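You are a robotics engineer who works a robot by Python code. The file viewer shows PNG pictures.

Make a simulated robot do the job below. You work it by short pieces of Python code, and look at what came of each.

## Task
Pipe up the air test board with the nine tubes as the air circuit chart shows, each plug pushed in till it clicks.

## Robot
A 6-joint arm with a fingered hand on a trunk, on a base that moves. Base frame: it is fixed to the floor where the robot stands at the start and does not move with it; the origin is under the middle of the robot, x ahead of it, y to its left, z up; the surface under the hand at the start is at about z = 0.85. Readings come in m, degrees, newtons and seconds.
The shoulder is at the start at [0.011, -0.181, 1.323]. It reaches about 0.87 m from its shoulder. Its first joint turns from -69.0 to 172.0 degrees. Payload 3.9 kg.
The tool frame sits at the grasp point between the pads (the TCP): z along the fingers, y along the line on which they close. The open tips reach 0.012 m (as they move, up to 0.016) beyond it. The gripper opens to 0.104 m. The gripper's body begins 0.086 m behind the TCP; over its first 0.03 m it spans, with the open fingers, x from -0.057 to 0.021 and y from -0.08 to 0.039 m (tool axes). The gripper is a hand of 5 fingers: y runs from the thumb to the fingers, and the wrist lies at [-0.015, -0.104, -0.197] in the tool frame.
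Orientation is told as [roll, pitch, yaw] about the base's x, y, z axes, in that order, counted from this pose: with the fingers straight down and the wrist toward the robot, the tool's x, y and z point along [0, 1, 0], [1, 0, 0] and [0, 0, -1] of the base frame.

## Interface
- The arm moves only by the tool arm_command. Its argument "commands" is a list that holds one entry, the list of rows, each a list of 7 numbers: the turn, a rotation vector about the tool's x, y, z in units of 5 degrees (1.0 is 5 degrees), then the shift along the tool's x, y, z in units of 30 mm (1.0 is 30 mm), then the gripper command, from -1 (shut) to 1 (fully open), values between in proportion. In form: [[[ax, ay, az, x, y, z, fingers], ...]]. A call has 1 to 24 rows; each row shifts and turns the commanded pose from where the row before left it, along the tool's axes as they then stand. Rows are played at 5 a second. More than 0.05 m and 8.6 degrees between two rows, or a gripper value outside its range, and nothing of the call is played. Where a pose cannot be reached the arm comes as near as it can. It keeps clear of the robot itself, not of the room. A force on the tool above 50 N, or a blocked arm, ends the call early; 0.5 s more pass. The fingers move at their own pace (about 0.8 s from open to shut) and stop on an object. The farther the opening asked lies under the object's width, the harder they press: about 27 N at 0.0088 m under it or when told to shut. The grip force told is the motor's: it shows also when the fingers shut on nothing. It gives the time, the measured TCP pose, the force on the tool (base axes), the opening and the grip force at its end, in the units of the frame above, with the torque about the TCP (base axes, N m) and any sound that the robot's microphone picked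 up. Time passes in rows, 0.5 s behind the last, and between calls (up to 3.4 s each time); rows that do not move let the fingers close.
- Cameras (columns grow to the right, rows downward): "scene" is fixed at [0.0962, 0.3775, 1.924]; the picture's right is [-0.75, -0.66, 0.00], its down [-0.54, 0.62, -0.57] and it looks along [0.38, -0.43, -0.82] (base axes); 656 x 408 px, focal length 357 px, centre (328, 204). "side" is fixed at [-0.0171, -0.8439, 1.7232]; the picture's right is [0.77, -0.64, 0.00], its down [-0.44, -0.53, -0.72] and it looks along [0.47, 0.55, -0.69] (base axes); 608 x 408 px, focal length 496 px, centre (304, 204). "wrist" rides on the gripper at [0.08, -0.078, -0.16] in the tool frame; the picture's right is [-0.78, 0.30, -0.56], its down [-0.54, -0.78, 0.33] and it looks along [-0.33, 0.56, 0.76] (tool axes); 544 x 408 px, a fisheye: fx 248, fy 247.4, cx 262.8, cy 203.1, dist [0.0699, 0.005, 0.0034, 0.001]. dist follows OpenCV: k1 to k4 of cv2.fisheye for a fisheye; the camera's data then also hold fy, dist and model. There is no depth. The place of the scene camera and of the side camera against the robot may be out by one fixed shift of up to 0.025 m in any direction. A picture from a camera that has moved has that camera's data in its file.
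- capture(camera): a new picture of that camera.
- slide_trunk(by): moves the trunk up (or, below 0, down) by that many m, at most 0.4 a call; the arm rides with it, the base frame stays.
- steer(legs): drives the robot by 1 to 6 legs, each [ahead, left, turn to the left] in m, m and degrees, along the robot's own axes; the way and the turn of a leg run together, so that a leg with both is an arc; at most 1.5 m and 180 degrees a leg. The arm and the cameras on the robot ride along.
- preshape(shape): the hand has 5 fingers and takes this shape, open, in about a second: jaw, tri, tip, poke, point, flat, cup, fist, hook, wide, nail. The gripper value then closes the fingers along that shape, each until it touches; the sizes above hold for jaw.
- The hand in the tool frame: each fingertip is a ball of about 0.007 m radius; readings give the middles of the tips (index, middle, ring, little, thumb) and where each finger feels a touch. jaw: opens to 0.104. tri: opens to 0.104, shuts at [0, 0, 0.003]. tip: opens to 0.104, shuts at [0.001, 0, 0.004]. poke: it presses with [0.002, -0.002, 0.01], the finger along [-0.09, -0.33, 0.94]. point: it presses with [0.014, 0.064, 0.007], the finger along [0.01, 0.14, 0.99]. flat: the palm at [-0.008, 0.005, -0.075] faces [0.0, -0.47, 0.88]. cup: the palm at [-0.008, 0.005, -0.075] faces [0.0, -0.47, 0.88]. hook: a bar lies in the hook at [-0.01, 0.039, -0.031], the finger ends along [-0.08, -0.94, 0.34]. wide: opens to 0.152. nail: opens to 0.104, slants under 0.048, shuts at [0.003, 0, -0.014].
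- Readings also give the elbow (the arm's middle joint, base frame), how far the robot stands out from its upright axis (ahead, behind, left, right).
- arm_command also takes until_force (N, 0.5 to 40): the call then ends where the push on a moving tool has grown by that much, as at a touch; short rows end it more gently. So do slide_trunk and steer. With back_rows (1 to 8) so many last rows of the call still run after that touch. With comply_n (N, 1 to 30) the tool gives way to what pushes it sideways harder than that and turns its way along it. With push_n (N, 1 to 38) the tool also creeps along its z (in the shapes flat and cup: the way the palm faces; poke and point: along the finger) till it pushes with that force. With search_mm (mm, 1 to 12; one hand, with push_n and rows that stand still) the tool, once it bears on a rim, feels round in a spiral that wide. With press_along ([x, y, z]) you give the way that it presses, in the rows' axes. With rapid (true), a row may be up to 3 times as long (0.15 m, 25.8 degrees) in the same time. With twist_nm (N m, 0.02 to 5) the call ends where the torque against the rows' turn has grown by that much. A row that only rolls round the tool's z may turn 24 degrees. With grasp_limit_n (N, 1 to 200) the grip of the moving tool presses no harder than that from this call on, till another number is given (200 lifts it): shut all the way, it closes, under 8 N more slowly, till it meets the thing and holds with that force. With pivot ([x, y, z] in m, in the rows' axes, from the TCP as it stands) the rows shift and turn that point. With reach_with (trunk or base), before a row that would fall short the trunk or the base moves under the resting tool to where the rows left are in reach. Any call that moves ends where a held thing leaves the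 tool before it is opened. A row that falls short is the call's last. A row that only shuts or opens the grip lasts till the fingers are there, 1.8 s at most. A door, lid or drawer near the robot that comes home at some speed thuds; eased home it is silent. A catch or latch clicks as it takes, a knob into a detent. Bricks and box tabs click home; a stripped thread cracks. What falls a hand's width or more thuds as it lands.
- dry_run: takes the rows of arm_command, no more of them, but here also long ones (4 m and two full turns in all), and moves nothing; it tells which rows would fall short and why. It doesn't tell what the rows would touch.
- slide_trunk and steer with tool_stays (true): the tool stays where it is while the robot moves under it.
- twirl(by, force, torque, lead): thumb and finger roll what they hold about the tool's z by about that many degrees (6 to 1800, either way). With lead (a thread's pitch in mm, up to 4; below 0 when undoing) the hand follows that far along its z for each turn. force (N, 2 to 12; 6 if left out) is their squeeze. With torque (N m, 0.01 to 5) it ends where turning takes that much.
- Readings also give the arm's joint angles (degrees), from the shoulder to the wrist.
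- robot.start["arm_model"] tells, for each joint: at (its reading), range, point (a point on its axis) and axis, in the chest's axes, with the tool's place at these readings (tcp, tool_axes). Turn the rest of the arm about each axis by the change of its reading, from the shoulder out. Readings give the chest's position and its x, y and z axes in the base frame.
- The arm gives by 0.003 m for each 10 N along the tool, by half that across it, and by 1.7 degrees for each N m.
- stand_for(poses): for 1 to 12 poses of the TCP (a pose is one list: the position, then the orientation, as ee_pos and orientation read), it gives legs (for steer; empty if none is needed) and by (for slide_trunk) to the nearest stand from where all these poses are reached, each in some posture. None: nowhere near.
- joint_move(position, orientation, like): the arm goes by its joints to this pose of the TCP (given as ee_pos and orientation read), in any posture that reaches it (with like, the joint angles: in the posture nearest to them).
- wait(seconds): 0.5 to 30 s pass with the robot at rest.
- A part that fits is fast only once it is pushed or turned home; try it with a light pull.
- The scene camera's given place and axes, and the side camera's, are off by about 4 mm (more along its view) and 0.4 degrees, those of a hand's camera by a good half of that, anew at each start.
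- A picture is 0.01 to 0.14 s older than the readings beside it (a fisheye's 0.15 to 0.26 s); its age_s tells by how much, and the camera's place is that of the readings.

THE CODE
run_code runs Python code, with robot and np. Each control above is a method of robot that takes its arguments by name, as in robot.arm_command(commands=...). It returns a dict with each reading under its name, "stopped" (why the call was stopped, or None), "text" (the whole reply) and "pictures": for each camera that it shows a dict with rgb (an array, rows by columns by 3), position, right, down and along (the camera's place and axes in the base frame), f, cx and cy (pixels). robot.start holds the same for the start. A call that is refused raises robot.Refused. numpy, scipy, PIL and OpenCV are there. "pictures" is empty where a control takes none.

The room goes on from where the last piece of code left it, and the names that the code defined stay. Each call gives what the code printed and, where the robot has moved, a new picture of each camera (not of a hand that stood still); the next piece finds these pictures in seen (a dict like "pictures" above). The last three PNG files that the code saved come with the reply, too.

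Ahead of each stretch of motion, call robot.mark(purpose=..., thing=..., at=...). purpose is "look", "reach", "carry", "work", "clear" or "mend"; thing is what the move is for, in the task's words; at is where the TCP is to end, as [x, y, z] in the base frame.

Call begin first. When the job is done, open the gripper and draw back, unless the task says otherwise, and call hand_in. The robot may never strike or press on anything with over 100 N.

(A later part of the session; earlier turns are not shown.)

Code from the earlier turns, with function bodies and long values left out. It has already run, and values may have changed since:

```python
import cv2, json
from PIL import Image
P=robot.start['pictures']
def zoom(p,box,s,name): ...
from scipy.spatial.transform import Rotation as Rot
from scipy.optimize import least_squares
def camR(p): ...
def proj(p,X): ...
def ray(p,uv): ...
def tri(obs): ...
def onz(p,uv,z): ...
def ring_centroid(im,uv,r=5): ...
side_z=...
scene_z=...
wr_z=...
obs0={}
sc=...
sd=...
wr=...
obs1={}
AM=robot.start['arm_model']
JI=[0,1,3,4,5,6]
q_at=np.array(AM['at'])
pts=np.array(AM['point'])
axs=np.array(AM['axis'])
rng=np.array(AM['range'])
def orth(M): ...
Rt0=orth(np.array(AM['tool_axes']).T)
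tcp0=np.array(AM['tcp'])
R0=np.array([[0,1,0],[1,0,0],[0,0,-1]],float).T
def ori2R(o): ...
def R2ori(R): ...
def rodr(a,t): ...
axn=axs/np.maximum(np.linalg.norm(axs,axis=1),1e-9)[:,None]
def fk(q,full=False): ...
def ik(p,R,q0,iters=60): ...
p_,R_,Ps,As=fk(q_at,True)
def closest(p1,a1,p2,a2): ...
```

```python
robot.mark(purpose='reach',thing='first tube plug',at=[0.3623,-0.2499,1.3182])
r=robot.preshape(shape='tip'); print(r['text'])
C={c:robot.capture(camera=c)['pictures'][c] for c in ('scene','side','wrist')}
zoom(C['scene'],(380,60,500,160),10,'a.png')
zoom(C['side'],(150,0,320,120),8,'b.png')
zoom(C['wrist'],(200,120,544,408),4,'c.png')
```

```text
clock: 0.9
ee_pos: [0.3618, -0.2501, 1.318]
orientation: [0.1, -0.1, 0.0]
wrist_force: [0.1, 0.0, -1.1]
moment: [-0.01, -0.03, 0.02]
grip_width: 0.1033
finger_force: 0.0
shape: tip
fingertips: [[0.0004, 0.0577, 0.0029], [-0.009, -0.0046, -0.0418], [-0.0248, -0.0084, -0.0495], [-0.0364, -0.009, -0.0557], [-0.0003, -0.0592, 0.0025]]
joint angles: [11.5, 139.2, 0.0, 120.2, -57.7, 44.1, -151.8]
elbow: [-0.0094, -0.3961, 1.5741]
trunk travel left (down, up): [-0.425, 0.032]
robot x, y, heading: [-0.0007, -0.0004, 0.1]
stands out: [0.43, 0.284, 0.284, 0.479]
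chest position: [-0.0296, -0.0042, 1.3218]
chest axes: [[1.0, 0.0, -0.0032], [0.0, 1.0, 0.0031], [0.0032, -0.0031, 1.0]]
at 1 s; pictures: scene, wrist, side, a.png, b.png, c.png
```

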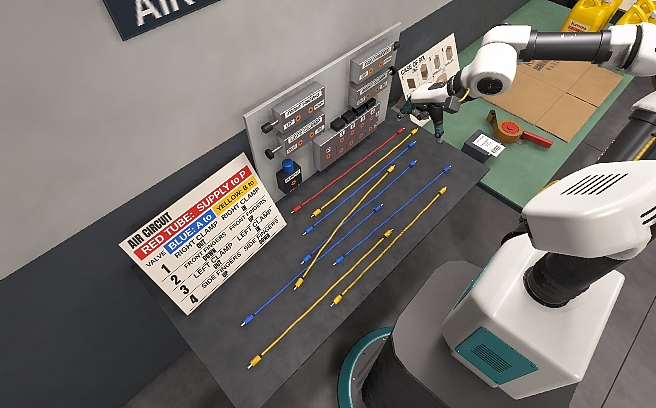

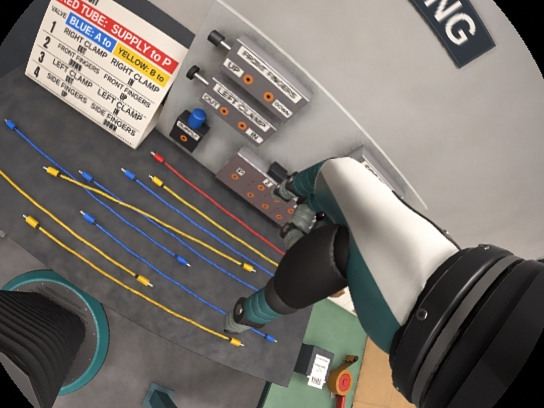

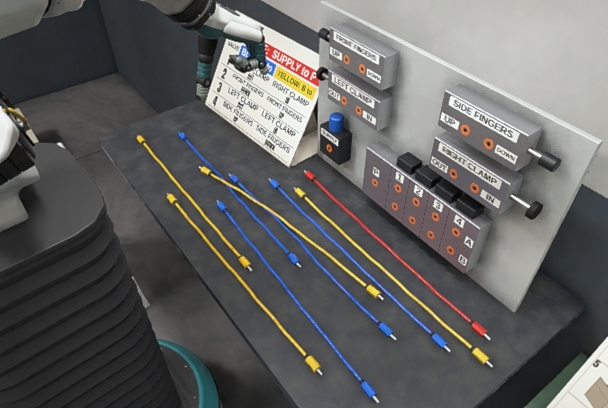

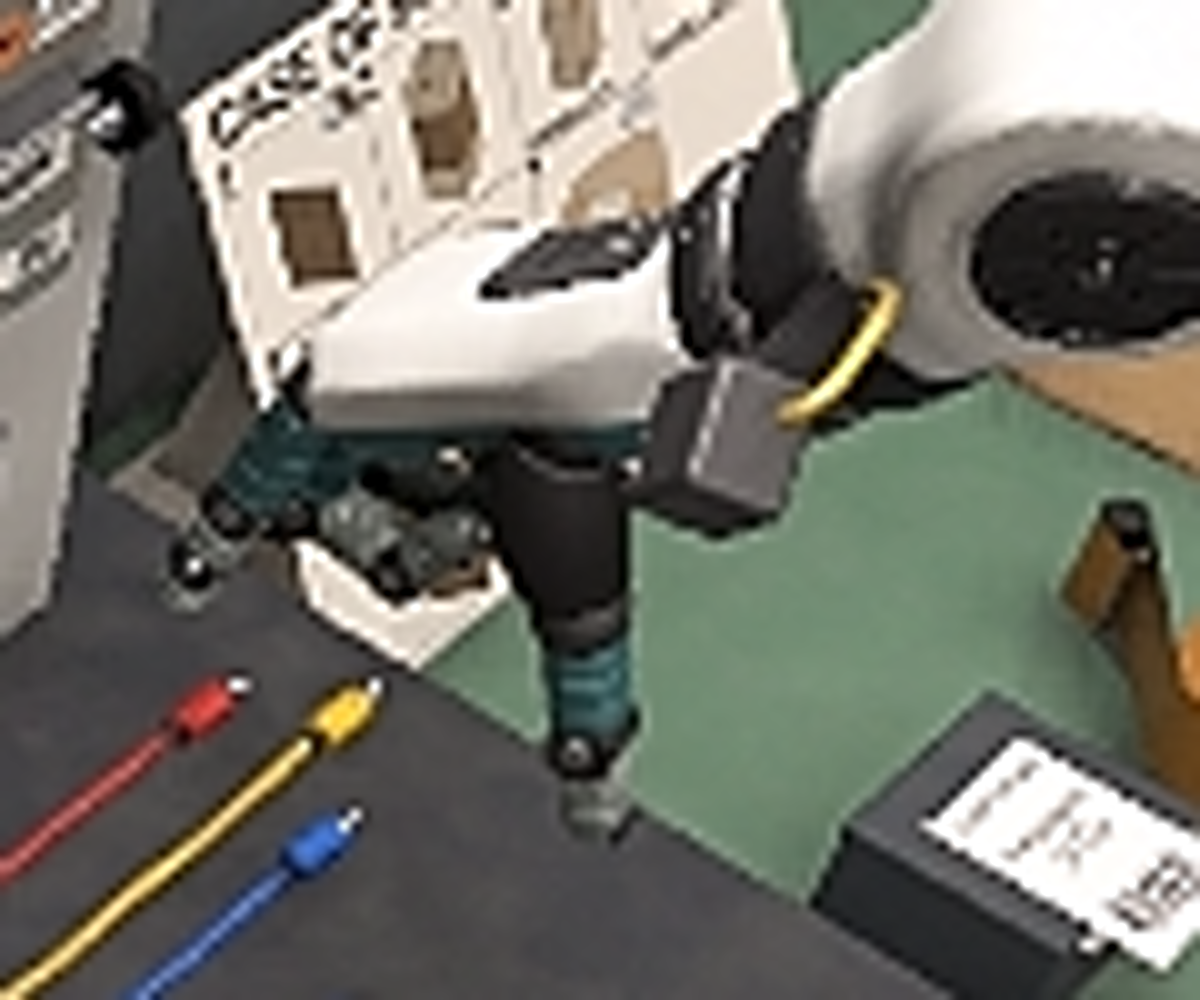

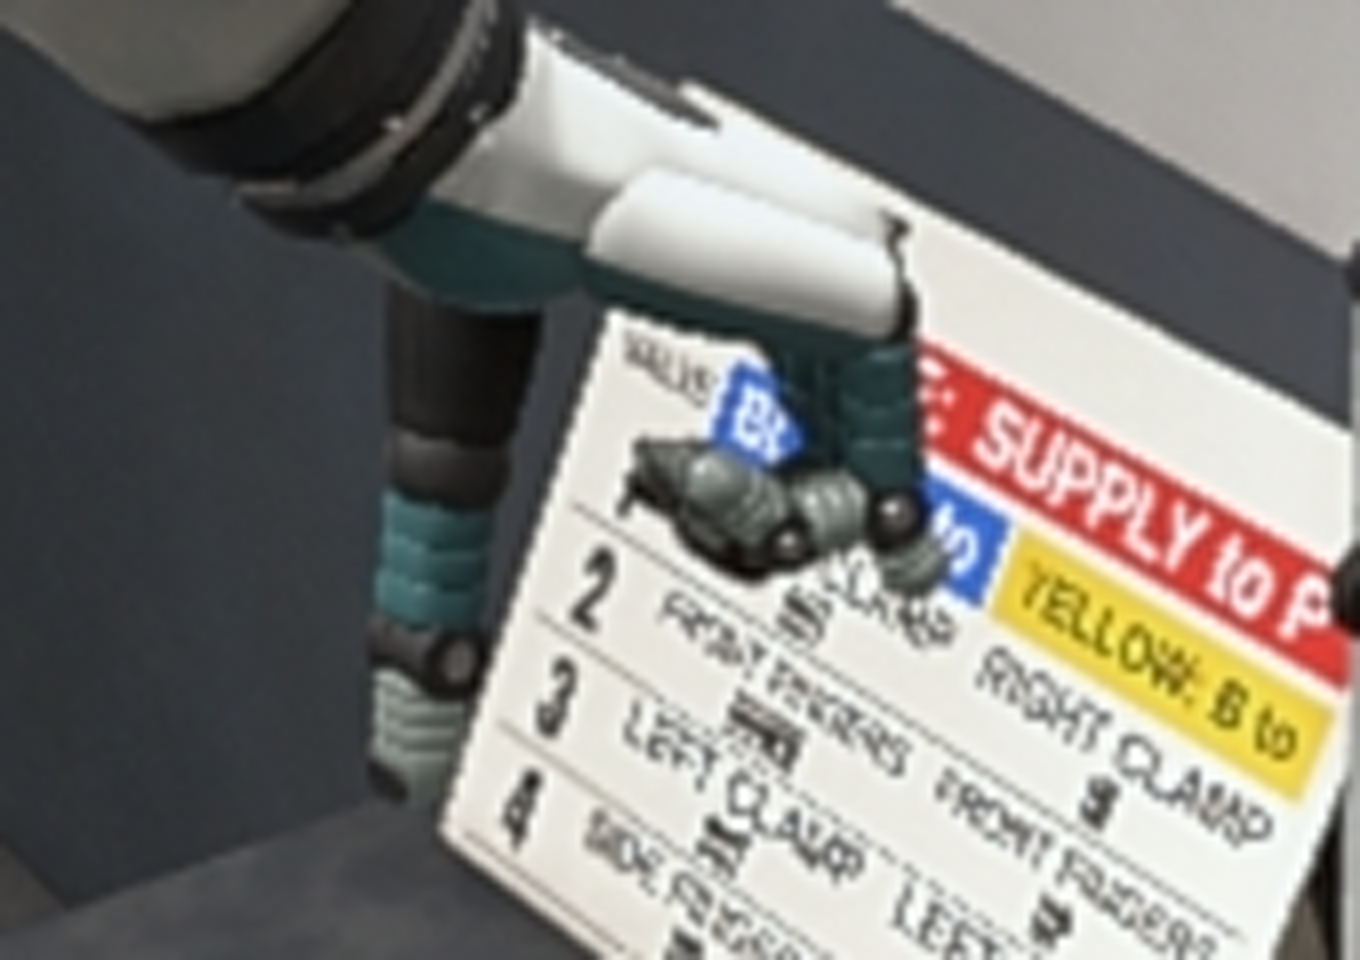

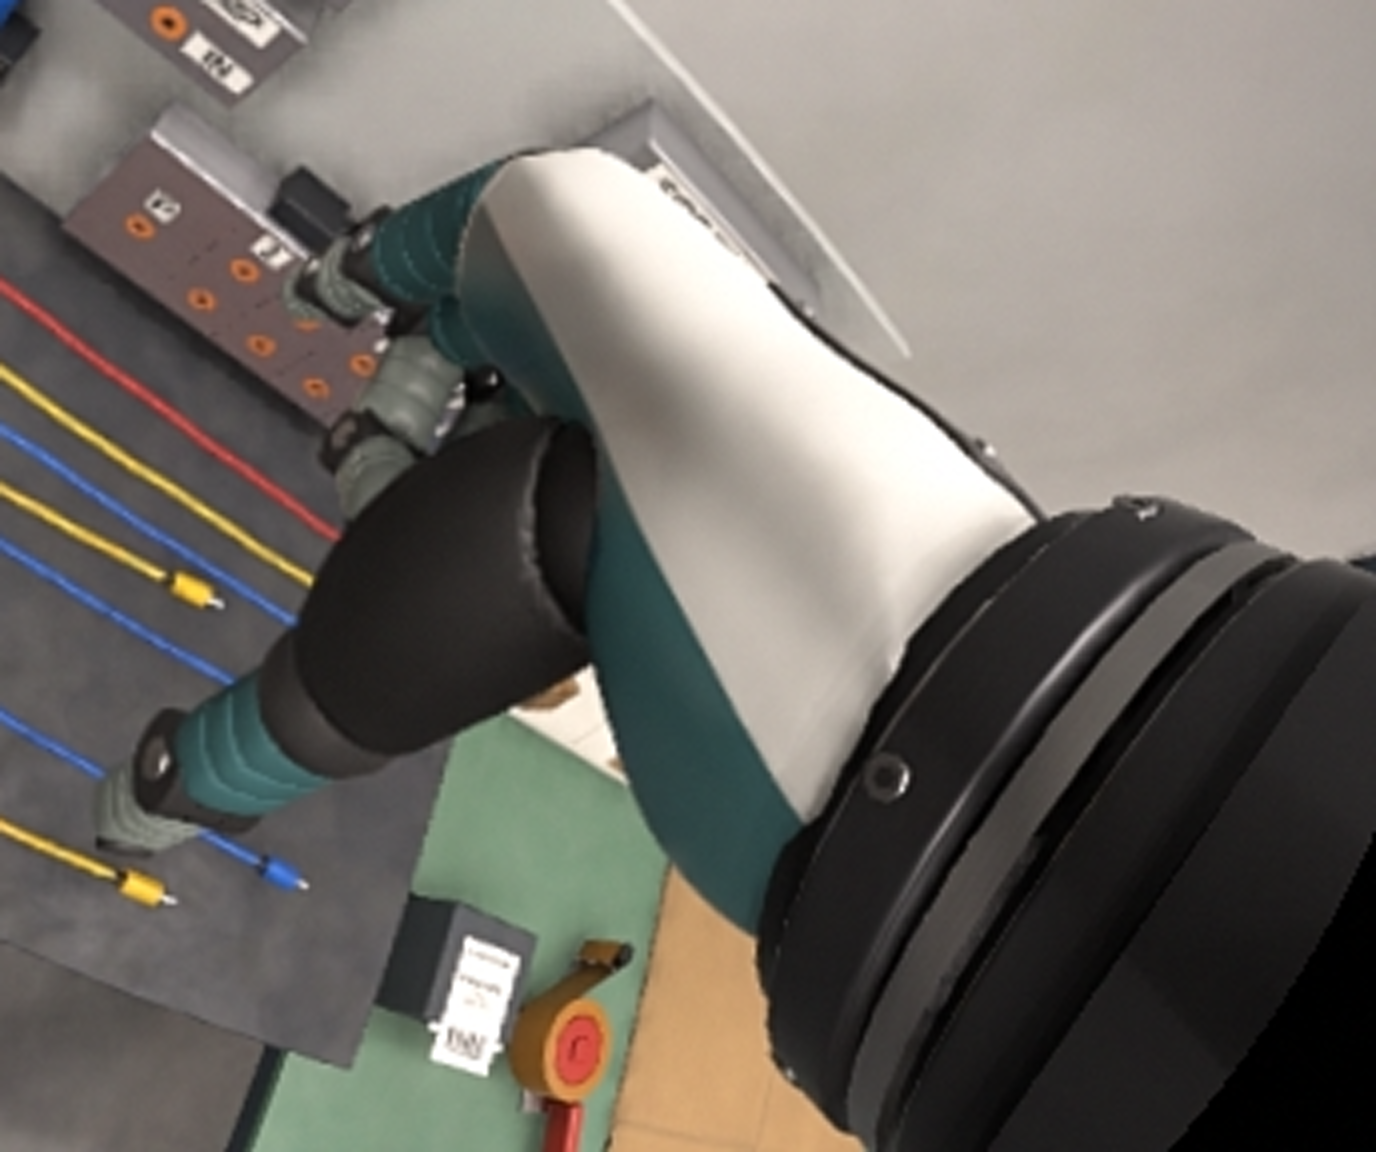

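```python
def gR(phi,t=35,roll=0,inv=False,pitch=0):
    # phi: heading of the plug's stem (deg), t: lean of the hand, roll about the plug axis
    ph,tt=np.radians(phi),np.radians(t)
    a=np.array([np.cos(ph),np.sin(ph),0]); Z=np.array([0,0,1.])
    z=np.sin(tt)*a-np.cos(tt)*Z; x=np.cos(tt)*a+np.sin(tt)*Z
    if inv:x=-x
    R=np.c_[x,np.cross(z,x),z]
    R=rodr(a,np.radians(roll))@R
    return rodr(np.cross(a,Z),np.radians(pitch))@R
chest0=np.array(robot.start['chest position'])
def ikw(p,R,ch,q0,hd=0):
    Rh=rodr(np.array([0,0,1.]),np.radians(hd))
    return ik(Rh.T@(np.array(p)-ch),Rh.T@R,q0)
def follow(p0,R0_,p1,R1,ch,q,n=12):
    rv=Rot.from_matrix(R1@R0_.T).as_rotvec(); worst=0
    for s in np.linspace(0,1,n+1)[1:]:
        q,e=ikw(p0+(p1-p0)*s,Rot.from_rotvec(rv*s).as_matrix()@R0_,ch,q); worst=max(worst,e)
    return q,e,worst
ports={k:tri([(P[c],obs0[k][c]) for c in ('side','scene')])[0] for k in obs0}
plugs={k:tri([(P[c],obs1[k][c]) for c in ('side','scene')])[0] for k in obs1}
for d in ([0,0,0],[0,0,-0.15],[0.05,-0.1,-0.1],[0.05,-0.1,-0.2]):
    ch=chest0+d; print('chest',ch)
    p0=np.array([0.3618,-0.25,1.318])+d
    for k in ('S','P','B1','B4','A4','LO','FU','RI','SD'):
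        pt=ports[k]-[0.02,0,0]
        q,e,w=follow(p0,R0,pt,gR(-3.7),ch,q_at); print(k,q[JI].round(0),round(e,3),round(w,3))
```

```text
chest [-0.0295 -0.0042  1.3218]
S [-66. 147.  83. -64.  37.  30.] 0.574 0.918
P [-66. 147.  76. -89.  37.  14.] 0.352 0.365
B1 [-66. 147.  68. -95.  34.   6.] 0.279 0.279
B4 [-66. 147.  50. -88.  23. -25.] 0.203 0.203
A4 [-66. 147.  52. -82.  26. -34.] 0.122 0.122
LO [-56. 147.  88. -53.  40.  -1.] 0.469 0.469
FU [-45. 147.  86. -46.  43. -20.] 0.416 0.416
RI [-59. 147.  57. -76.  33. -51.] 0.012 0.012
SD [-48. 147.  57. -69.  40. -64.] 0.004 0.004
chest [-0.0295 -0.0042  1.1718]
S [-57. 147.  89. -47.  40.   2.] 0.523 0.523
P [-56. 147.  83. -74.  40.  -9.] 0.316 0.316
B1 [-59. 147.  77. -82.  39. -15.] 0.233 0.233
B4 [-62. 147.  57. -78.  31. -46.] 0.03 0.03
A4 [-56. 147.  59. -75.  35. -52.] 0.02 0.02
LO [-41. 147.  84. -42.  46. -28.] 0.4 0.4
FU [-33. 147.  78. -37.  54. -42.] 0.385 0.385
RI [-44. 147.  55. -65.  44. -71.] 0.008 0.008
SD [-40. 147.  44. -56.  53. -84.] 0.033 0.033
chest [ 0.0205 -0.1042  1.2218]
S [-60. 147.  95. -30.  34.  12.] 0.634 0.634
P [-59. 147.  96. -62.  36.  15.] 0.464 0.464
B1 [-62. 147.  95. -80.  38.  19.] 0.394 0.394
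B4 [ -60.  147.   82. -101.   37.   -4.] 0.136 0.136
A4 [-52. 147.  84. -96.  38. -14.] 0.113 0.113
LO [-40. 147.  95. -28.  37. -19.] 0.481 0.481
FU [-30. 147.  91. -23.  45. -34.] 0.449 0.449
RI [-36. 147.  83. -83.  44. -38.] 0.068 0.068
SD [-27. 147.  78. -72.  50. -55.] 0.072 0.072
chest [ 0.0205 -0.1042  1.1218]
S [-47. 147.  96. -25.  34.  -9.] 0.557 0.557
P [-46. 147.  96. -55.  37.  -7.] 0.387 0.387
B1 [-48. 147.  95. -70.  38.  -4.] 0.32 0.32
B4 [-46. 147.  85. -91.  40. -23.] 0.095 0.095
A4 [-39. 147.  84. -85.  42. -32.] 0.084 0.084
LO [-30. 147.  91. -23.  45. -35.] 0.448 0.448
FU [-24. 147.  84. -21.  55. -45.] 0.439 0.439
RI [-27. 147.  77. -72.  50. -55.] 0.071 0.071
SD [-23. 147.  67. -61.  58. -70.] 0.096 0.096
at 1 s; pictures: none, as the robot has not moved
```

```python
rs=np.random.RandomState(0)
def allik(p,R,ch,n=30,hd=0):
    out=[]
    for i in range(n):
        q0=rng[:,0]+(rng[:,1]-rng[:,0])*(0.1+0.8*rs.rand(7))
        q,e=ikw(p,R,ch,q0,hd)
        if e<1e-3 and not any(np.abs(q-o).max()<2 for o in out): out.append(q)
    return out
import time
for d in ([0,0,0],[0.0,-0.2,-0.0]):
    ch=chest0+d; print('chest',ch)
    for k in ('S','P','B1','B4','LO','FU','RI','SD'):
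        pt=ports[k]-[0.02,0,0]
        print(k,[list(q[JI].round(0).astype(int)) for q in allik(pt,gR(-3.7),ch)])
    for k in plugs:
        print(k,[q[JI].round(0).astype(int).tolist() for q in allik(plugs[k],gR(86 if k[-1]=='L' else -94),ch,20)])
```

```text
chest [-0.0295 -0.0042  1.3218]
S [[np.int64(40), np.int64(-16), np.int64(66), np.int64(125), np.int64(82), np.int64(-71)], [np.int64(43), np.int64(-22), np.int64(42), np.int64(-64), np.int64(-75), np.int64(130)]]
P [[np.int64(36), np.int64(-6), np.int64(60), np.int64(-48), np.int64(-72), np.int64(113)], [np.int64(35), np.int64(5), np.int64(77), np.int64(146), np.int64(81), np.int64(-80)]]
B1 [[np.int64(35), np.int64(2), np.int64(58), np.int64(-41), np.int64(-67), np.int64(113)], [np.int64(34), np.int64(14), np.int64(72), np.int64(154), np.int64(75), np.int64(-79)]]
B4 [[np.int64(39), np.int64(19), np.int64(47), np.int64(-25), np.int64(-55), np.int64(107)]]
LO [[np.int64(49), np.int64(-21), np.int64(63), np.int64(-59), np.int64(-89), np.int64(107)], [np.int64(47), np.int64(-12), np.int64(85), np.int64(128), np.int64(98), np.int64(-91)]]
FU [[np.int64(60), np.int64(-21), np.int64(63), np.int64(-57), np.int64(-98), np.int64(100)], [np.int64(58), np.int64(-13), np.int64(85), np.int64(127), np.int64(107), np.int64(-98)]]
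RI [[np.int64(48), np.int64(23), np.int64(65), np.int64(-17), np.int64(-79), np.int64(91)], [np.int64(-56), np.int64(146), np.int64(82), np.int64(67), np.int64(-35), np.int64(170)]]
SD [[np.int64(60), np.int64(23), np.int64(65), np.int64(-18), np.int64(-87), np.int64(84)]]
R_L [[35, -3, 60, 27, -53, 9], [36, 7, 43, -133, 45, 170]]
R_R []
Y1_L [[21, 0, 80, 29, -61, 11]]
Y1_R []
B1_L [[16, -10, 87, 18, -62, 13]]
B1_R []
Y2_L []
Y2_R []
B2_L []
B2_R []
B3_L []
B3_R []
B4_L [[-9, -21, 115, 12, -67, 4], [-9, 5, 105, -146, 56, -170]]
B4_R []
Y3_L []
Y3_R []
Y4_L []
Y4_R []
chest [-0.0295 -0.2042  1.3218]
S []
P [[np.int64(39), np.int64(-20), np.int64(67), np.int64(121), np.int64(83), np.int64(-70)]]
B1 [[np.int64(35), np.int64(-12), np.int64(72), np.int64(129), np.int64(81), np.int64(-74)], [np.int64(37), np.int64(-19), np.int64(50), np.int64(-62), np.int64(-73), np.int64(126)]]
B4 [[np.int64(31), np.int64(10), np.int64(78), np.int64(151), np.int64(79), np.int64(-79)], [np.int64(33), np.int64(-2), np.int64(62), np.int64(-45), np.int64(-70), np.int64(113)]]
LO []
FU []
RI [[np.int64(45), np.int64(-2), np.int64(78), np.int64(-40), np.int64(-90), np.int64(94)], [np.int64(44), np.int64(14), np.int64(92), np.int64(154), np.int64(100), np.int64(-94)]]
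SD [[np.int64(56), np.int64(-2), np.int64(78), np.int64(-41), np.int64(-99), np.int64(87)], [np.int64(55), np.int64(14), np.int64(92), np.int64(152), np.int64(109), np.int64(-101)]]
R_L []
R_R []
Y1_L [[24, -10, 63, -159, 46, -172]]
Y1_R []
B1_L []
B1_R []
Y2_L []
Y2_R []
B2_L []
B2_R []
B3_L []
B3_R []
B4_L []
B4_R []
Y3_L []
Y3_R []
Y4_L []
Y4_R []
at 1 s; pictures: none, as the robot has not moved
```

```python
def adj(p,dp,dr):
    q=dict(p); M=camR(p)@Rot.from_rotvec(dr).as_matrix().T
    q['position']=np.array(p['position'])+dp; q['right'],q['down'],q['along']=M; return q
tp=np.array(r['ee_pos']); tR=ori2R(r['orientation'])
tipsW=tp+np.array(r['fingertips'])@tR.T
for c in C: print(c,proj(C[c],tipsW).round(1).tolist())
print('cam in tool',tR.T@(C['wrist']['position']-tp),camR(C['wrist'])@tR)
tipobs={0:{'side':(263.8,70),'scene':(399.2,118.5)},4:{'side':(201.9,96.9),'scene':(439.5,141)}}
names=list(obs0); pn=list(obs1)
LAY={'S':(0.2375,0.02),'P':(0.07,0.0225),'A1':(0,0.055),'A2':(-0.055,0.055),'A3':(-0.11,0.055),'A4':(-0.165,0.055),'B1':(0,0),'B2':(-0.055,0),'B3':(-0.11,0),'B4':(-0.165,0),'LO':(0.195,0.18),'LI':(0.145,0.18),'FU':(0.195,0.28),'FD':(0.145,0.28),'RO':(-0.124,0.18),'RI':(-0.174,0.18),'SU':(-0.124,0.28),'SD':(-0.174,0.28)}
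def unpack(x):
    cams={'scene':adj(P['scene'],x[0:3]+x[3:6],x[6:9]),'side':adj(P['side'],x[0:3]+x[9:12],x[12:15]),'wrist':adj(P['wrist'],x[15:18],x[18:21])}
    b=x[21:25]; u=np.array([-np.sin(b[3]),np.cos(b[3]),0]); L=x[25:61].reshape(-1,2)
    po={k:b[:3]+u*L[i,0]+np.array([0,0,L[i,1]]) for i,k in enumerate(names)}
    pl={k:np.r_[x[62+2*i:64+2*i],x[61]] for i,k in enumerate(pn)}
    return cams,po,pl,L
def res(x):
    cams,po,pl,L=unpack(x); e=[x[0:3]/0.012,x[3:6]/0.004,x[9:12]/0.004,x[6:9]/0.005,x[12:15]/0.005,x[15:18]/0.002,x[18:21]/0.003]
    e.append(((L-np.array([LAY[k] for k in names]))/0.004).ravel())
    for k in names:
        for c,uv in obs0[k].items(): e.append((proj(cams[c],po[k])[0]-uv)/0.3)
    for k in pn:
        for c,uv in obs1[k].items(): e.append((proj(cams[c],pl[k])[0]-uv)/0.5)
    for i,o in tipobs.items():
        for c,uv in o.items(): e.append((proj(cams[c],tipsW[i])[0]-uv)/1.0)
    return np.concatenate(e)
x0=np.r_[np.zeros(21),ports['B1'],-0.065,np.array([LAY[k] for k in names]).ravel(),0.875,np.array([plugs[k][:2] for k in pn]).ravel()]
s=least_squares(res,x0,loss='soft_l1'); x=s.x; print(s.cost,x[:25],x[61])
cams,po,pl,L=unpack(x)
for k in names: print(k,po[k],L[names.index(k)])
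for k in pn: print(k,pl[k])
cov=np.linalg.inv(s.jac.T@s.jac); print(np.sqrt(np.diag(cov))[[21,22,23,24,61]])
```

```text
scene [[395.1, 119.6], [422.3, 114.8], [428.0, 109.5], [431.5, 105.0], [435.8, 141.4]]
side [[274.6, 74.8], [244.4, 63.9], [248.1, 63.9], [252.0, 63.1], [214.3, 99.5]]
wrist [[274.7, 196.2], [300.2, 252.0], [323.7, 265.4], [341.7, 271.9], [229.7, 324.5]]
cam in tool [ 0.0809 -0.076  -0.1609] [[-0.7761  0.296  -0.5569]
 [-0.5349 -0.7767  0.3326]
 [-0.3341  0.556   0.7611]]
12.540439621983408 [ 0.0125 -0.0044 -0.0084 -0.0005 -0.0002  0.0013  0.0021  0.0057  0.0035  0.0016 -0.0003 -0.0023  0.0017  0.0005 -0.0049 -0.001   0.0002 -0.0008  0.0011
  0.0007 -0.0007  0.6802 -0.3614  0.9311 -0.0648] 0.8617460972411014
FU [ 0.6928 -0.1672  1.2113] [0.1946 0.2802]
FD [ 0.6896 -0.2168  1.2113] [0.1449 0.2802]
LO [ 0.6928 -0.167   1.1114] [0.1948 0.1803]
LI [ 0.6896 -0.217   1.1112] [0.1447 0.1801]
SU [ 0.6721 -0.4858  1.2111] [-0.1246  0.28  ]
SD [ 0.6689 -0.5356  1.2112] [-0.1746  0.2801]
RO [ 0.6721 -0.4856  1.1113] [-0.1244  0.1801]
RI [ 0.6689 -0.5358  1.1115] [-0.1747  0.1804]
S [ 0.6957 -0.1225  0.9508] [0.2395 0.0196]
P [ 0.6847 -0.2917  0.9537] [0.0699 0.0226]
A1 [ 0.6802 -0.3614  0.9859] [-0.      0.0547]
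A2 [ 0.6766 -0.4162  0.986 ] [-0.0549  0.0549]
A3 [ 0.6731 -0.4709  0.9856] [-0.1097  0.0544]
A4 [ 0.6695 -0.5257  0.9859] [-0.1646  0.0548]
B1 [ 0.6802 -0.3616  0.9312] [-0.0002  0.0001]
B2 [ 0.6766 -0.4161  0.9311] [-0.0548 -0.0001]
B3 [ 0.6731 -0.4709  0.9309] [-0.1097 -0.0002]
B4 [ 0.6695 -0.5257  0.9313] [-0.1646  0.0002]
R_L [ 0.6585 -0.0909  0.8617]
R_R [ 0.6063 -0.6611  0.8617]
Y1_L [ 0.5946 -0.1263  0.8617]
Y1_R [ 0.5598 -0.6975  0.8617]
B1_L [ 0.5663 -0.0566  0.8617]
B1_R [ 0.5264 -0.6266  0.8617]
Y2_L [0.4582 0.1037 0.8617]
Y2_R [ 0.5135 -0.4637  0.8617]
B2_L [0.4977 0.0279 0.8617]
B2_R [ 0.4661 -0.5421  0.8617]
B3_L [0.4914 0.2841 0.8617]
B3_R [ 0.443  -0.2848  0.8617]
B4_L [ 0.4152 -0.0391  0.8617]
B4_R [ 0.3521 -0.6067  0.8617]
Y3_L [0.3925 0.3477 0.8617]
Y3_R [ 0.3545 -0.223   0.8617]
Y4_L [0.3347 0.0663 0.8617]
Y4_R [ 0.3086 -0.5053  0.8617]
[0.0018 0.002  0.0022 0.0031 0.0025]
at 1 s; pictures: none, as the robot has not moved
```

```python
CAM={c:cams[c] for c in ('scene','side')}
def fixed(p,c):
    q=dict(CAM[c]); q['rgb']=p['rgb']; return q
BY=x[24]; Bo=x[21:24].copy()
bn=np.array([np.cos(BY),np.sin(BY),0]); bu=np.array([-np.sin(BY),np.cos(BY),0])
def onface(p,uv,dep=0):
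    d=ray(p,uv)[0]; t=((Bo+bn*dep-p['position'])@bn)/(d@bn); X=p['position']+t*d
    return np.array([(X-Bo)@bu,X[2]])
zz=lambda u,v:np.array([u,v])/4+[300,0]
for n,uv in [('front TL',(121,110)),('front BR',(326,360)),('left TL',(115,280)),('left BR',(308,522)),('side TL',(583,362)),('side BR',(865,686)),('right TL',(542,548)),('right BR',(795,858)),('valve TL',(268,592)),('valve BR',(660,1092)),('supply TL',(82,498)),('supply BR',(154,658))]:
    print(n,onface(CAM['side'],zz(*uv)))
for uv in [(860,1250),(70,612)]:
    X=onz(CAM['side'],zz(*uv),0.853); print('board foot',(X-Bo)@bn,(X-Bo)@bu)
print('board top',onface(CAM['side'],zz(1195,580),0.045),onface(CAM['side'],zz(85,15),0.045))
print('chart foot',onz(CAM['side'],(290.3,166.5),0.853),onz(CAM['scene'],(286.8,224.5),0.853),onz(CAM['scene'],(188,315.5),0.853))
print('chart top',tri([(CAM['scene'],(243.7,152))  ,(cams['wrist'],(190,49))]))
# plug size: Y1_R in a 14x zoom at (420,310)
z2=lambda u,v:np.array([u,v])/14+[420,310]
for n,pp in [('Y1',[(765,560),(925,715),(1015,800)]),('B1',[(195,355),(340,505),(420,585)]),('R',[(750,190),(900,342),(982,415)])]:
    X=[onz(CAM['side'],z2(*q),0.8617) for q in pp]; print(n,np.linalg.norm(X[1]-X[0]),np.linalg.norm(X[2]-X[1]))
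print('width',np.linalg.norm(onz(CAM['side'],z2(890,755),0.8617)-onz(CAM['side'],z2(972,680),0.8617)))
# hand features
def tool(X): return tR.T@(X-tp)
sa=lambda u,v:np.array([u,v])/10+[380,60]
sb=lambda u,v:np.array([u,v])/8+[150,0]
sw=lambda u,v:np.array([u,v])/4+[200,120]
HS=np.array([[0.0004,0.0577,0.003,0.008],[0,-0.059,0.0025,0.009],[-0.009,-0.0046,-0.0418,0.008],[-0.0248,-0.0084,-0.0495,0.008],[-0.0364,-0.009,-0.0557,0.008],
 [-0.01,0.008,-0.031,0.008],[-0.027,0.004,-0.038,0.008],[-0.04,0.002,-0.046,0.008],[-0.012,0.032,-0.036,0.009],[-0.029,0.029,-0.041,0.009],[-0.045,0.024,-0.049,0.009],
 [0.008,0.032,-0.066,0.011],[-0.047,0.028,-0.075,0.011],[0.08,-0.078,-0.16,0.02],[-0.015,-0.0713,-0.1533,0.04],[-0.015,-0.1045,-0.197,0.045]])
def drawsph(p,S,box,s,name):
    x0,y0,x1,y1=box
    c=cv2.resize(p['rgb'][y0:y1,x0:x1],None,fx=s,fy=s,interpolation=cv2.INTER_CUBIC)
    for X in S:
        uv=(proj(p,X[:3])[0]-[x0,y0])*s; rr=p['f']*X[3]/np.linalg.norm(X[:3]-p['position'])*s
        cv2.circle(c,tuple(int(a) for a in uv),int(rr),(255,0,255),1)
    Image.fromarray(c).save(name)
SW=np.c_[tp+HS[:,:3]@tR.T,HS[:,3]]
drawsph(fixed(C['scene'],'scene'),SW,(380,50,520,160),9,'a.png')
drawsph(fixed(C['side'],'side'),SW,(150,0,320,120),8,'b.png')
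```

```text
front TL [0.2523 1.2609]
front BR [0.0841 1.1911]
left TL [0.2522 1.1624]
left BR [0.0831 1.0932]
side TL [-0.0671  1.2618]
side BR [-0.236   1.1919]
right TL [-0.0672  1.1631]
right BR [-0.2341  1.0915]
valve TL [0.1072 1.0317]
valve BR [-0.2111  0.903 ]
supply TL [0.2768 1.0022]
supply BR [0.2004 0.9235]
board foot 0.041827811369163484 -0.3200105397154899
board foot 0.043334800024410515 0.3407300739497973
board top [-0.3174  1.2742] [0.341  1.2722]
chart foot [ 0.6492 -0.021   0.853 ] [ 0.6431 -0.0244  0.853 ] [0.6392 0.3947 0.853 ]
chart top (array([ 0.7809, -0.0163,  1.1278]), [array([0. , 0.2]), array([ 0.2, -0.1])])
Y1 0.0277278887659844 0.01496425056217357
B1 0.027898181044537618 0.014685958449819184
R 0.02863776918051272 0.014149228146360791
width 0.017584381819160774
at 1 s; pictures: a.png, b.png
```

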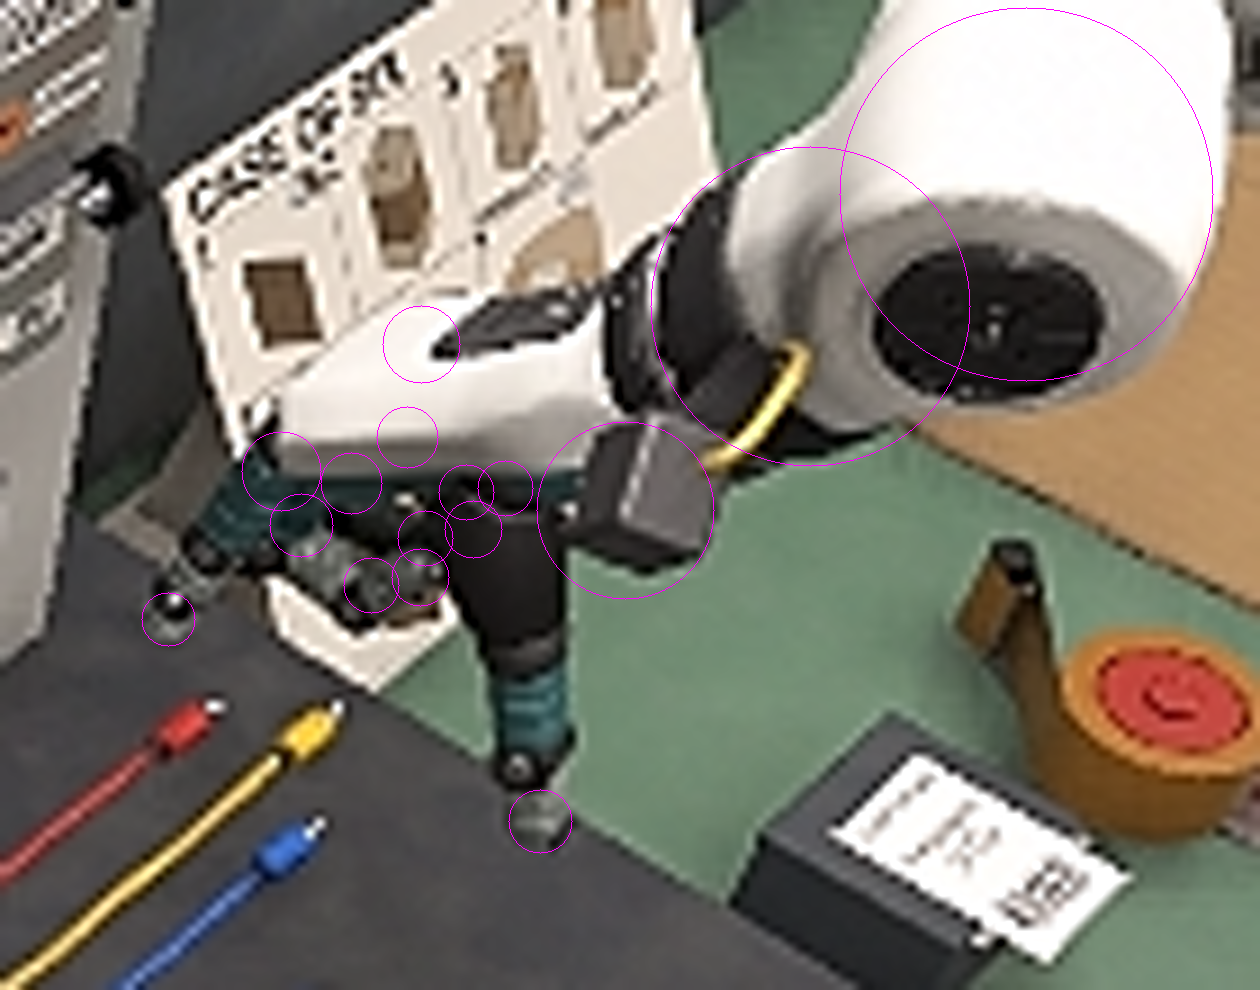

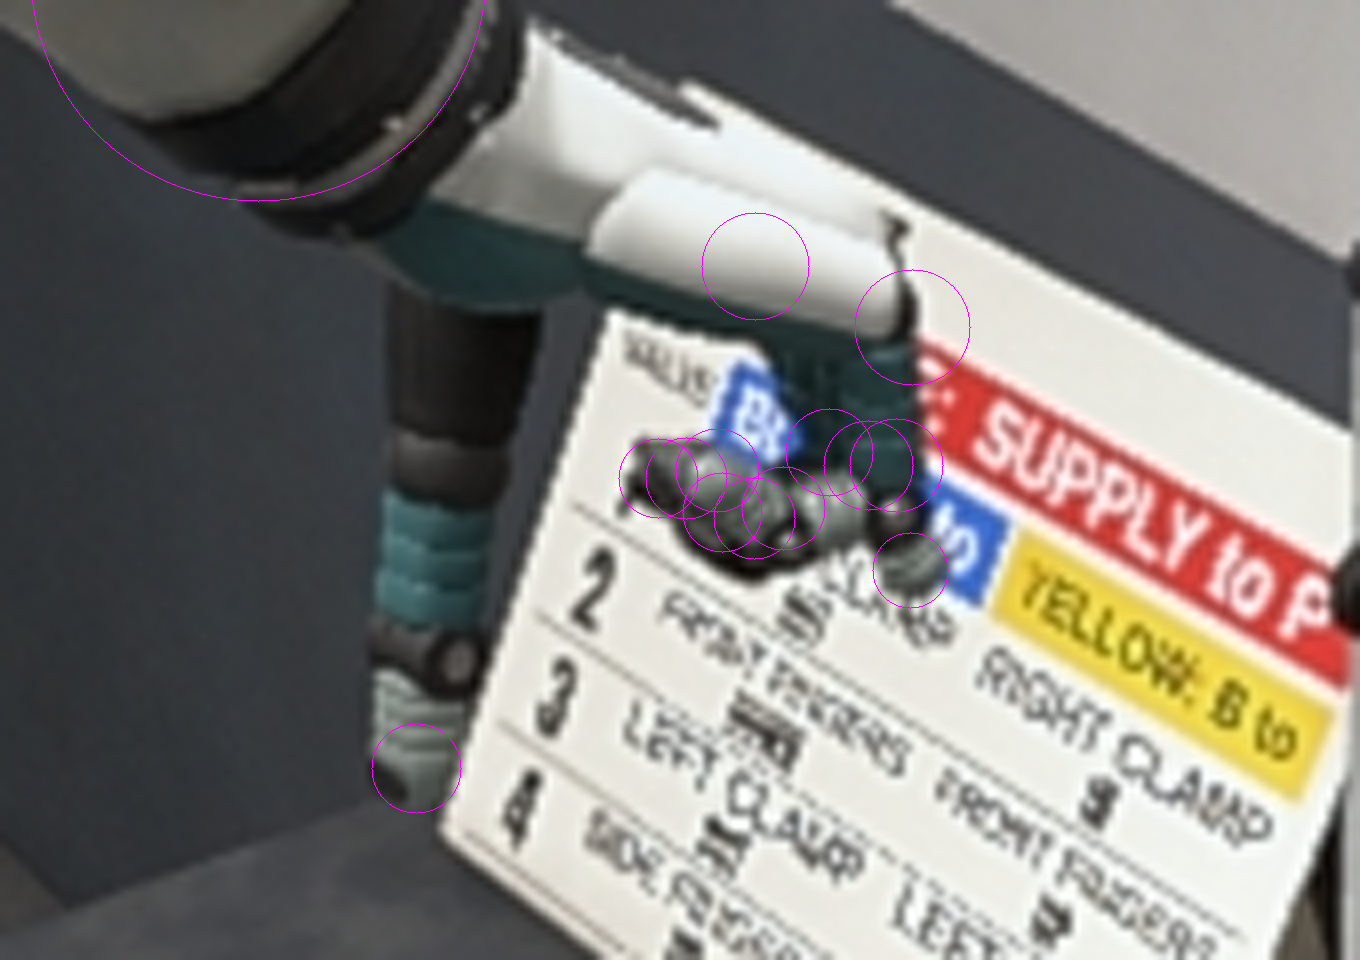

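```python
HB=np.degrees(BY)
def marg(q): return np.minimum(q-rng[:,0],rng[:,1]-q)[JI].min()
def sol(p,R,ch,seed,hd=0):
    q,e=ikw(p,R,ch,seed,hd); return q if e<1e-3 else None
sN=np.array([35,5,0,60,-40,-70,100.]); sL=np.array([30,5,0,70,25,-55,10.]); sI=np.array([35,20,0,60,40,-70,-80.])
def fm(q): return '--' if q is None else str(q[JI].round(0).astype(int).tolist())
for d in ([0,0,0],[0,0,-0.1],[0,0.1,-0.05],[0,-0.1,-0.1]):
    ch=chest0+d; print('chest',ch)
    for k in ('S','P','B1','B4','LO','FU','RI','SD'):
        pt=po[k]-bn*0.017
        print(' ',k,fm(sol(pt,gR(HB),ch,sN)),fm(sol(pt,gR(HB,45,inv=True),ch,sI)))
    for k in ('R','Y1','B1','Y2','B2','B3','B4','Y3','Y4'):
        print(' ',k,fm(sol(pl[k+'_L'],gR(86),ch,sL)),fm(sol(pl[k+'_R'],gR(-94,45,inv=True),ch,sL)))
```

```text
chest [-0.0295 -0.0042  1.3218]
  S [48, -20, 30, -63, -71, 137] [37, -2, 70, 37, -65, -104]
  P [40, -5, 51, -48, -68, 118] [39, 19, 64, 59, -69, -114]
  B1 [39, 2, 48, -42, -62, 117] [46, 25, 45, 67, -68, -128]
  B4 [46, 18, 32, -30, -47, 111] --
  LO [52, -19, 56, -57, -87, 111] [46, 4, 85, 39, -85, -91]
  FU [62, -20, 57, -55, -95, 104] [56, 4, 85, 39, -94, -84]
  RI [51, 22, 57, -19, -73, 92] --
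  SD [62, 22, 58, -19, -82, 86] --
  R [39, -3, 49, 30, -48, 5] --
  Y1 [24, 1, 74, 31, -58, 9] --
  B1 [19, -9, 81, 20, -58, 12] [28, 27, 42, -22, -30, 0]
  Y2 -- [14, 13, 71, -35, -50, 4]
  B2 -- [7, 25, 75, -23, -47, 4]
  B3 -- [1, -12, 89, -59, -56, 4]
  B4 [-7, -18, 111, 14, -65, 6] [-18, 43, 87, -16, -42, 24]
  Y3 -- --
  Y4 -- [-27, 33, 104, -27, -53, 24]
chest [-0.0295 -0.0042  1.2218]
  S [50, -22, 46, -61, -82, 122] [41, -2, 81, 33, -78, -95]
  P [44, -6, 63, -46, -80, 106] [43, 21, 76, 57, -78, -101]
  B1 [42, 2, 62, -38, -75, 105] [45, 28, 64, 65, -77, -111]
  B4 [46, 20, 52, -22, -65, 99] --
  LO [62, -20, 57, -55, -95, 104] [56, 4, 85, 39, -94, -84]
  FU [75, -19, 51, -53, -101, 100] [69, 4, 80, 39, -101, -80]
  RI [62, 22, 58, -19, -82, 86] --
  SD [77, 21, 50, -23, -86, 80] --
  R [38, -3, 69, 24, -65, 15] --
  Y1 [26, 1, 89, 27, -73, 18] [46, 33, 30, -8, -31, -21]
  B1 [21, -11, 95, 15, -74, 18] [24, 33, 66, -8, -50, -11]
  Y2 -- [16, 16, 88, -26, -66, -8]
  B2 -- [7, 31, 93, -12, -63, -3]
  B3 -- [5, -16, 104, -55, -67, -14]
  B4 -- --
  Y3 -- --
  Y4 -- [-42, 64, 123, -13, -69, 45]
chest [-0.0295  0.0958  1.2718]
  S [44, -12, 51, -54, -75, 118] [40, 11, 73, 48, -73, -103]
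  P [42, 5, 56, -36, -70, 107] [50, 29, 50, 67, -75, -121]
  B1 [43, 13, 49, -30, -62, 107] --
  B4 -- --
  LO [55, -9, 64, -47, -90, 99] [52, 18, 80, 53, -88, -92]
  FU [66, -9, 61, -46, -97, 94] [64, 18, 77, 52, -97, -87]
  RI [69, 29, 32, -16, -61, 85] --
  SD [84, 28, 24, -21, -66, 80] --
  R [40, 8, 57, 39, -59, 4] --
  Y1 [26, 15, 78, 44, -64, 10] --
  B1 [19, 6, 89, 33, -67, 15] --
  Y2 -- [17, 26, 71, -18, -50, -4]
  B2 [8, -10, 105, 18, -71, 14] [10, 37, 71, -7, -44, -2]
  B3 -- [2, 4, 99, -39, -64, -5]
  B4 [-7, 5, 121, 30, -70, 20] [-20, 59, 79, -2, -33, 25]
  Y3 -- [-13, -10, 113, -50, -60, -8]
  Y4 -- [-46, 71, 101, -16, -48, 58]
chest [-0.0295 -0.1042  1.2218]
  S -- [42, -16, 77, 20, -74, -94]
  P [45, -17, 58, -56, -82, 113] [40, 8, 83, 43, -79, -95]
  B1 [42, -9, 62, -49, -78, 109] [39, 17, 79, 54, -77, -100]
  B4 [41, 10, 63, -31, -74, 102] [50, 33, 52, 70, -79, -121]
  LO -- [56, -10, 84, 24, -92, -84]
  FU -- [69, -10, 79, 26, -99, -79]
  RI [58, 11, 69, -28, -91, 88] [66, 35, 57, 66, -94, -106]
  SD [71, 11, 63, -30, -96, 83] [83, 33, 47, 58, -101, -106]
  R [39, -15, 64, 11, -60, 19] [39, 21, 49, -23, -46, -9]
  Y1 [26, -14, 86, 12, -70, 18] [30, 27, 60, -14, -49, -12]
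  B1 -- [19, 23, 80, -18, -60, -8]
  Y2 -- [16, 0, 91, -41, -68, -10]
  B2 -- [8, 15, 100, -27, -70, -8]
  B3 -- --
  B4 -- [-22, 45, 117, -13, -69, 18]
  Y3 -- --
  Y4 -- [-21, 15, 128, -31, -74, -2]
at 1 s; pictures: none, as the robot has not moved
```

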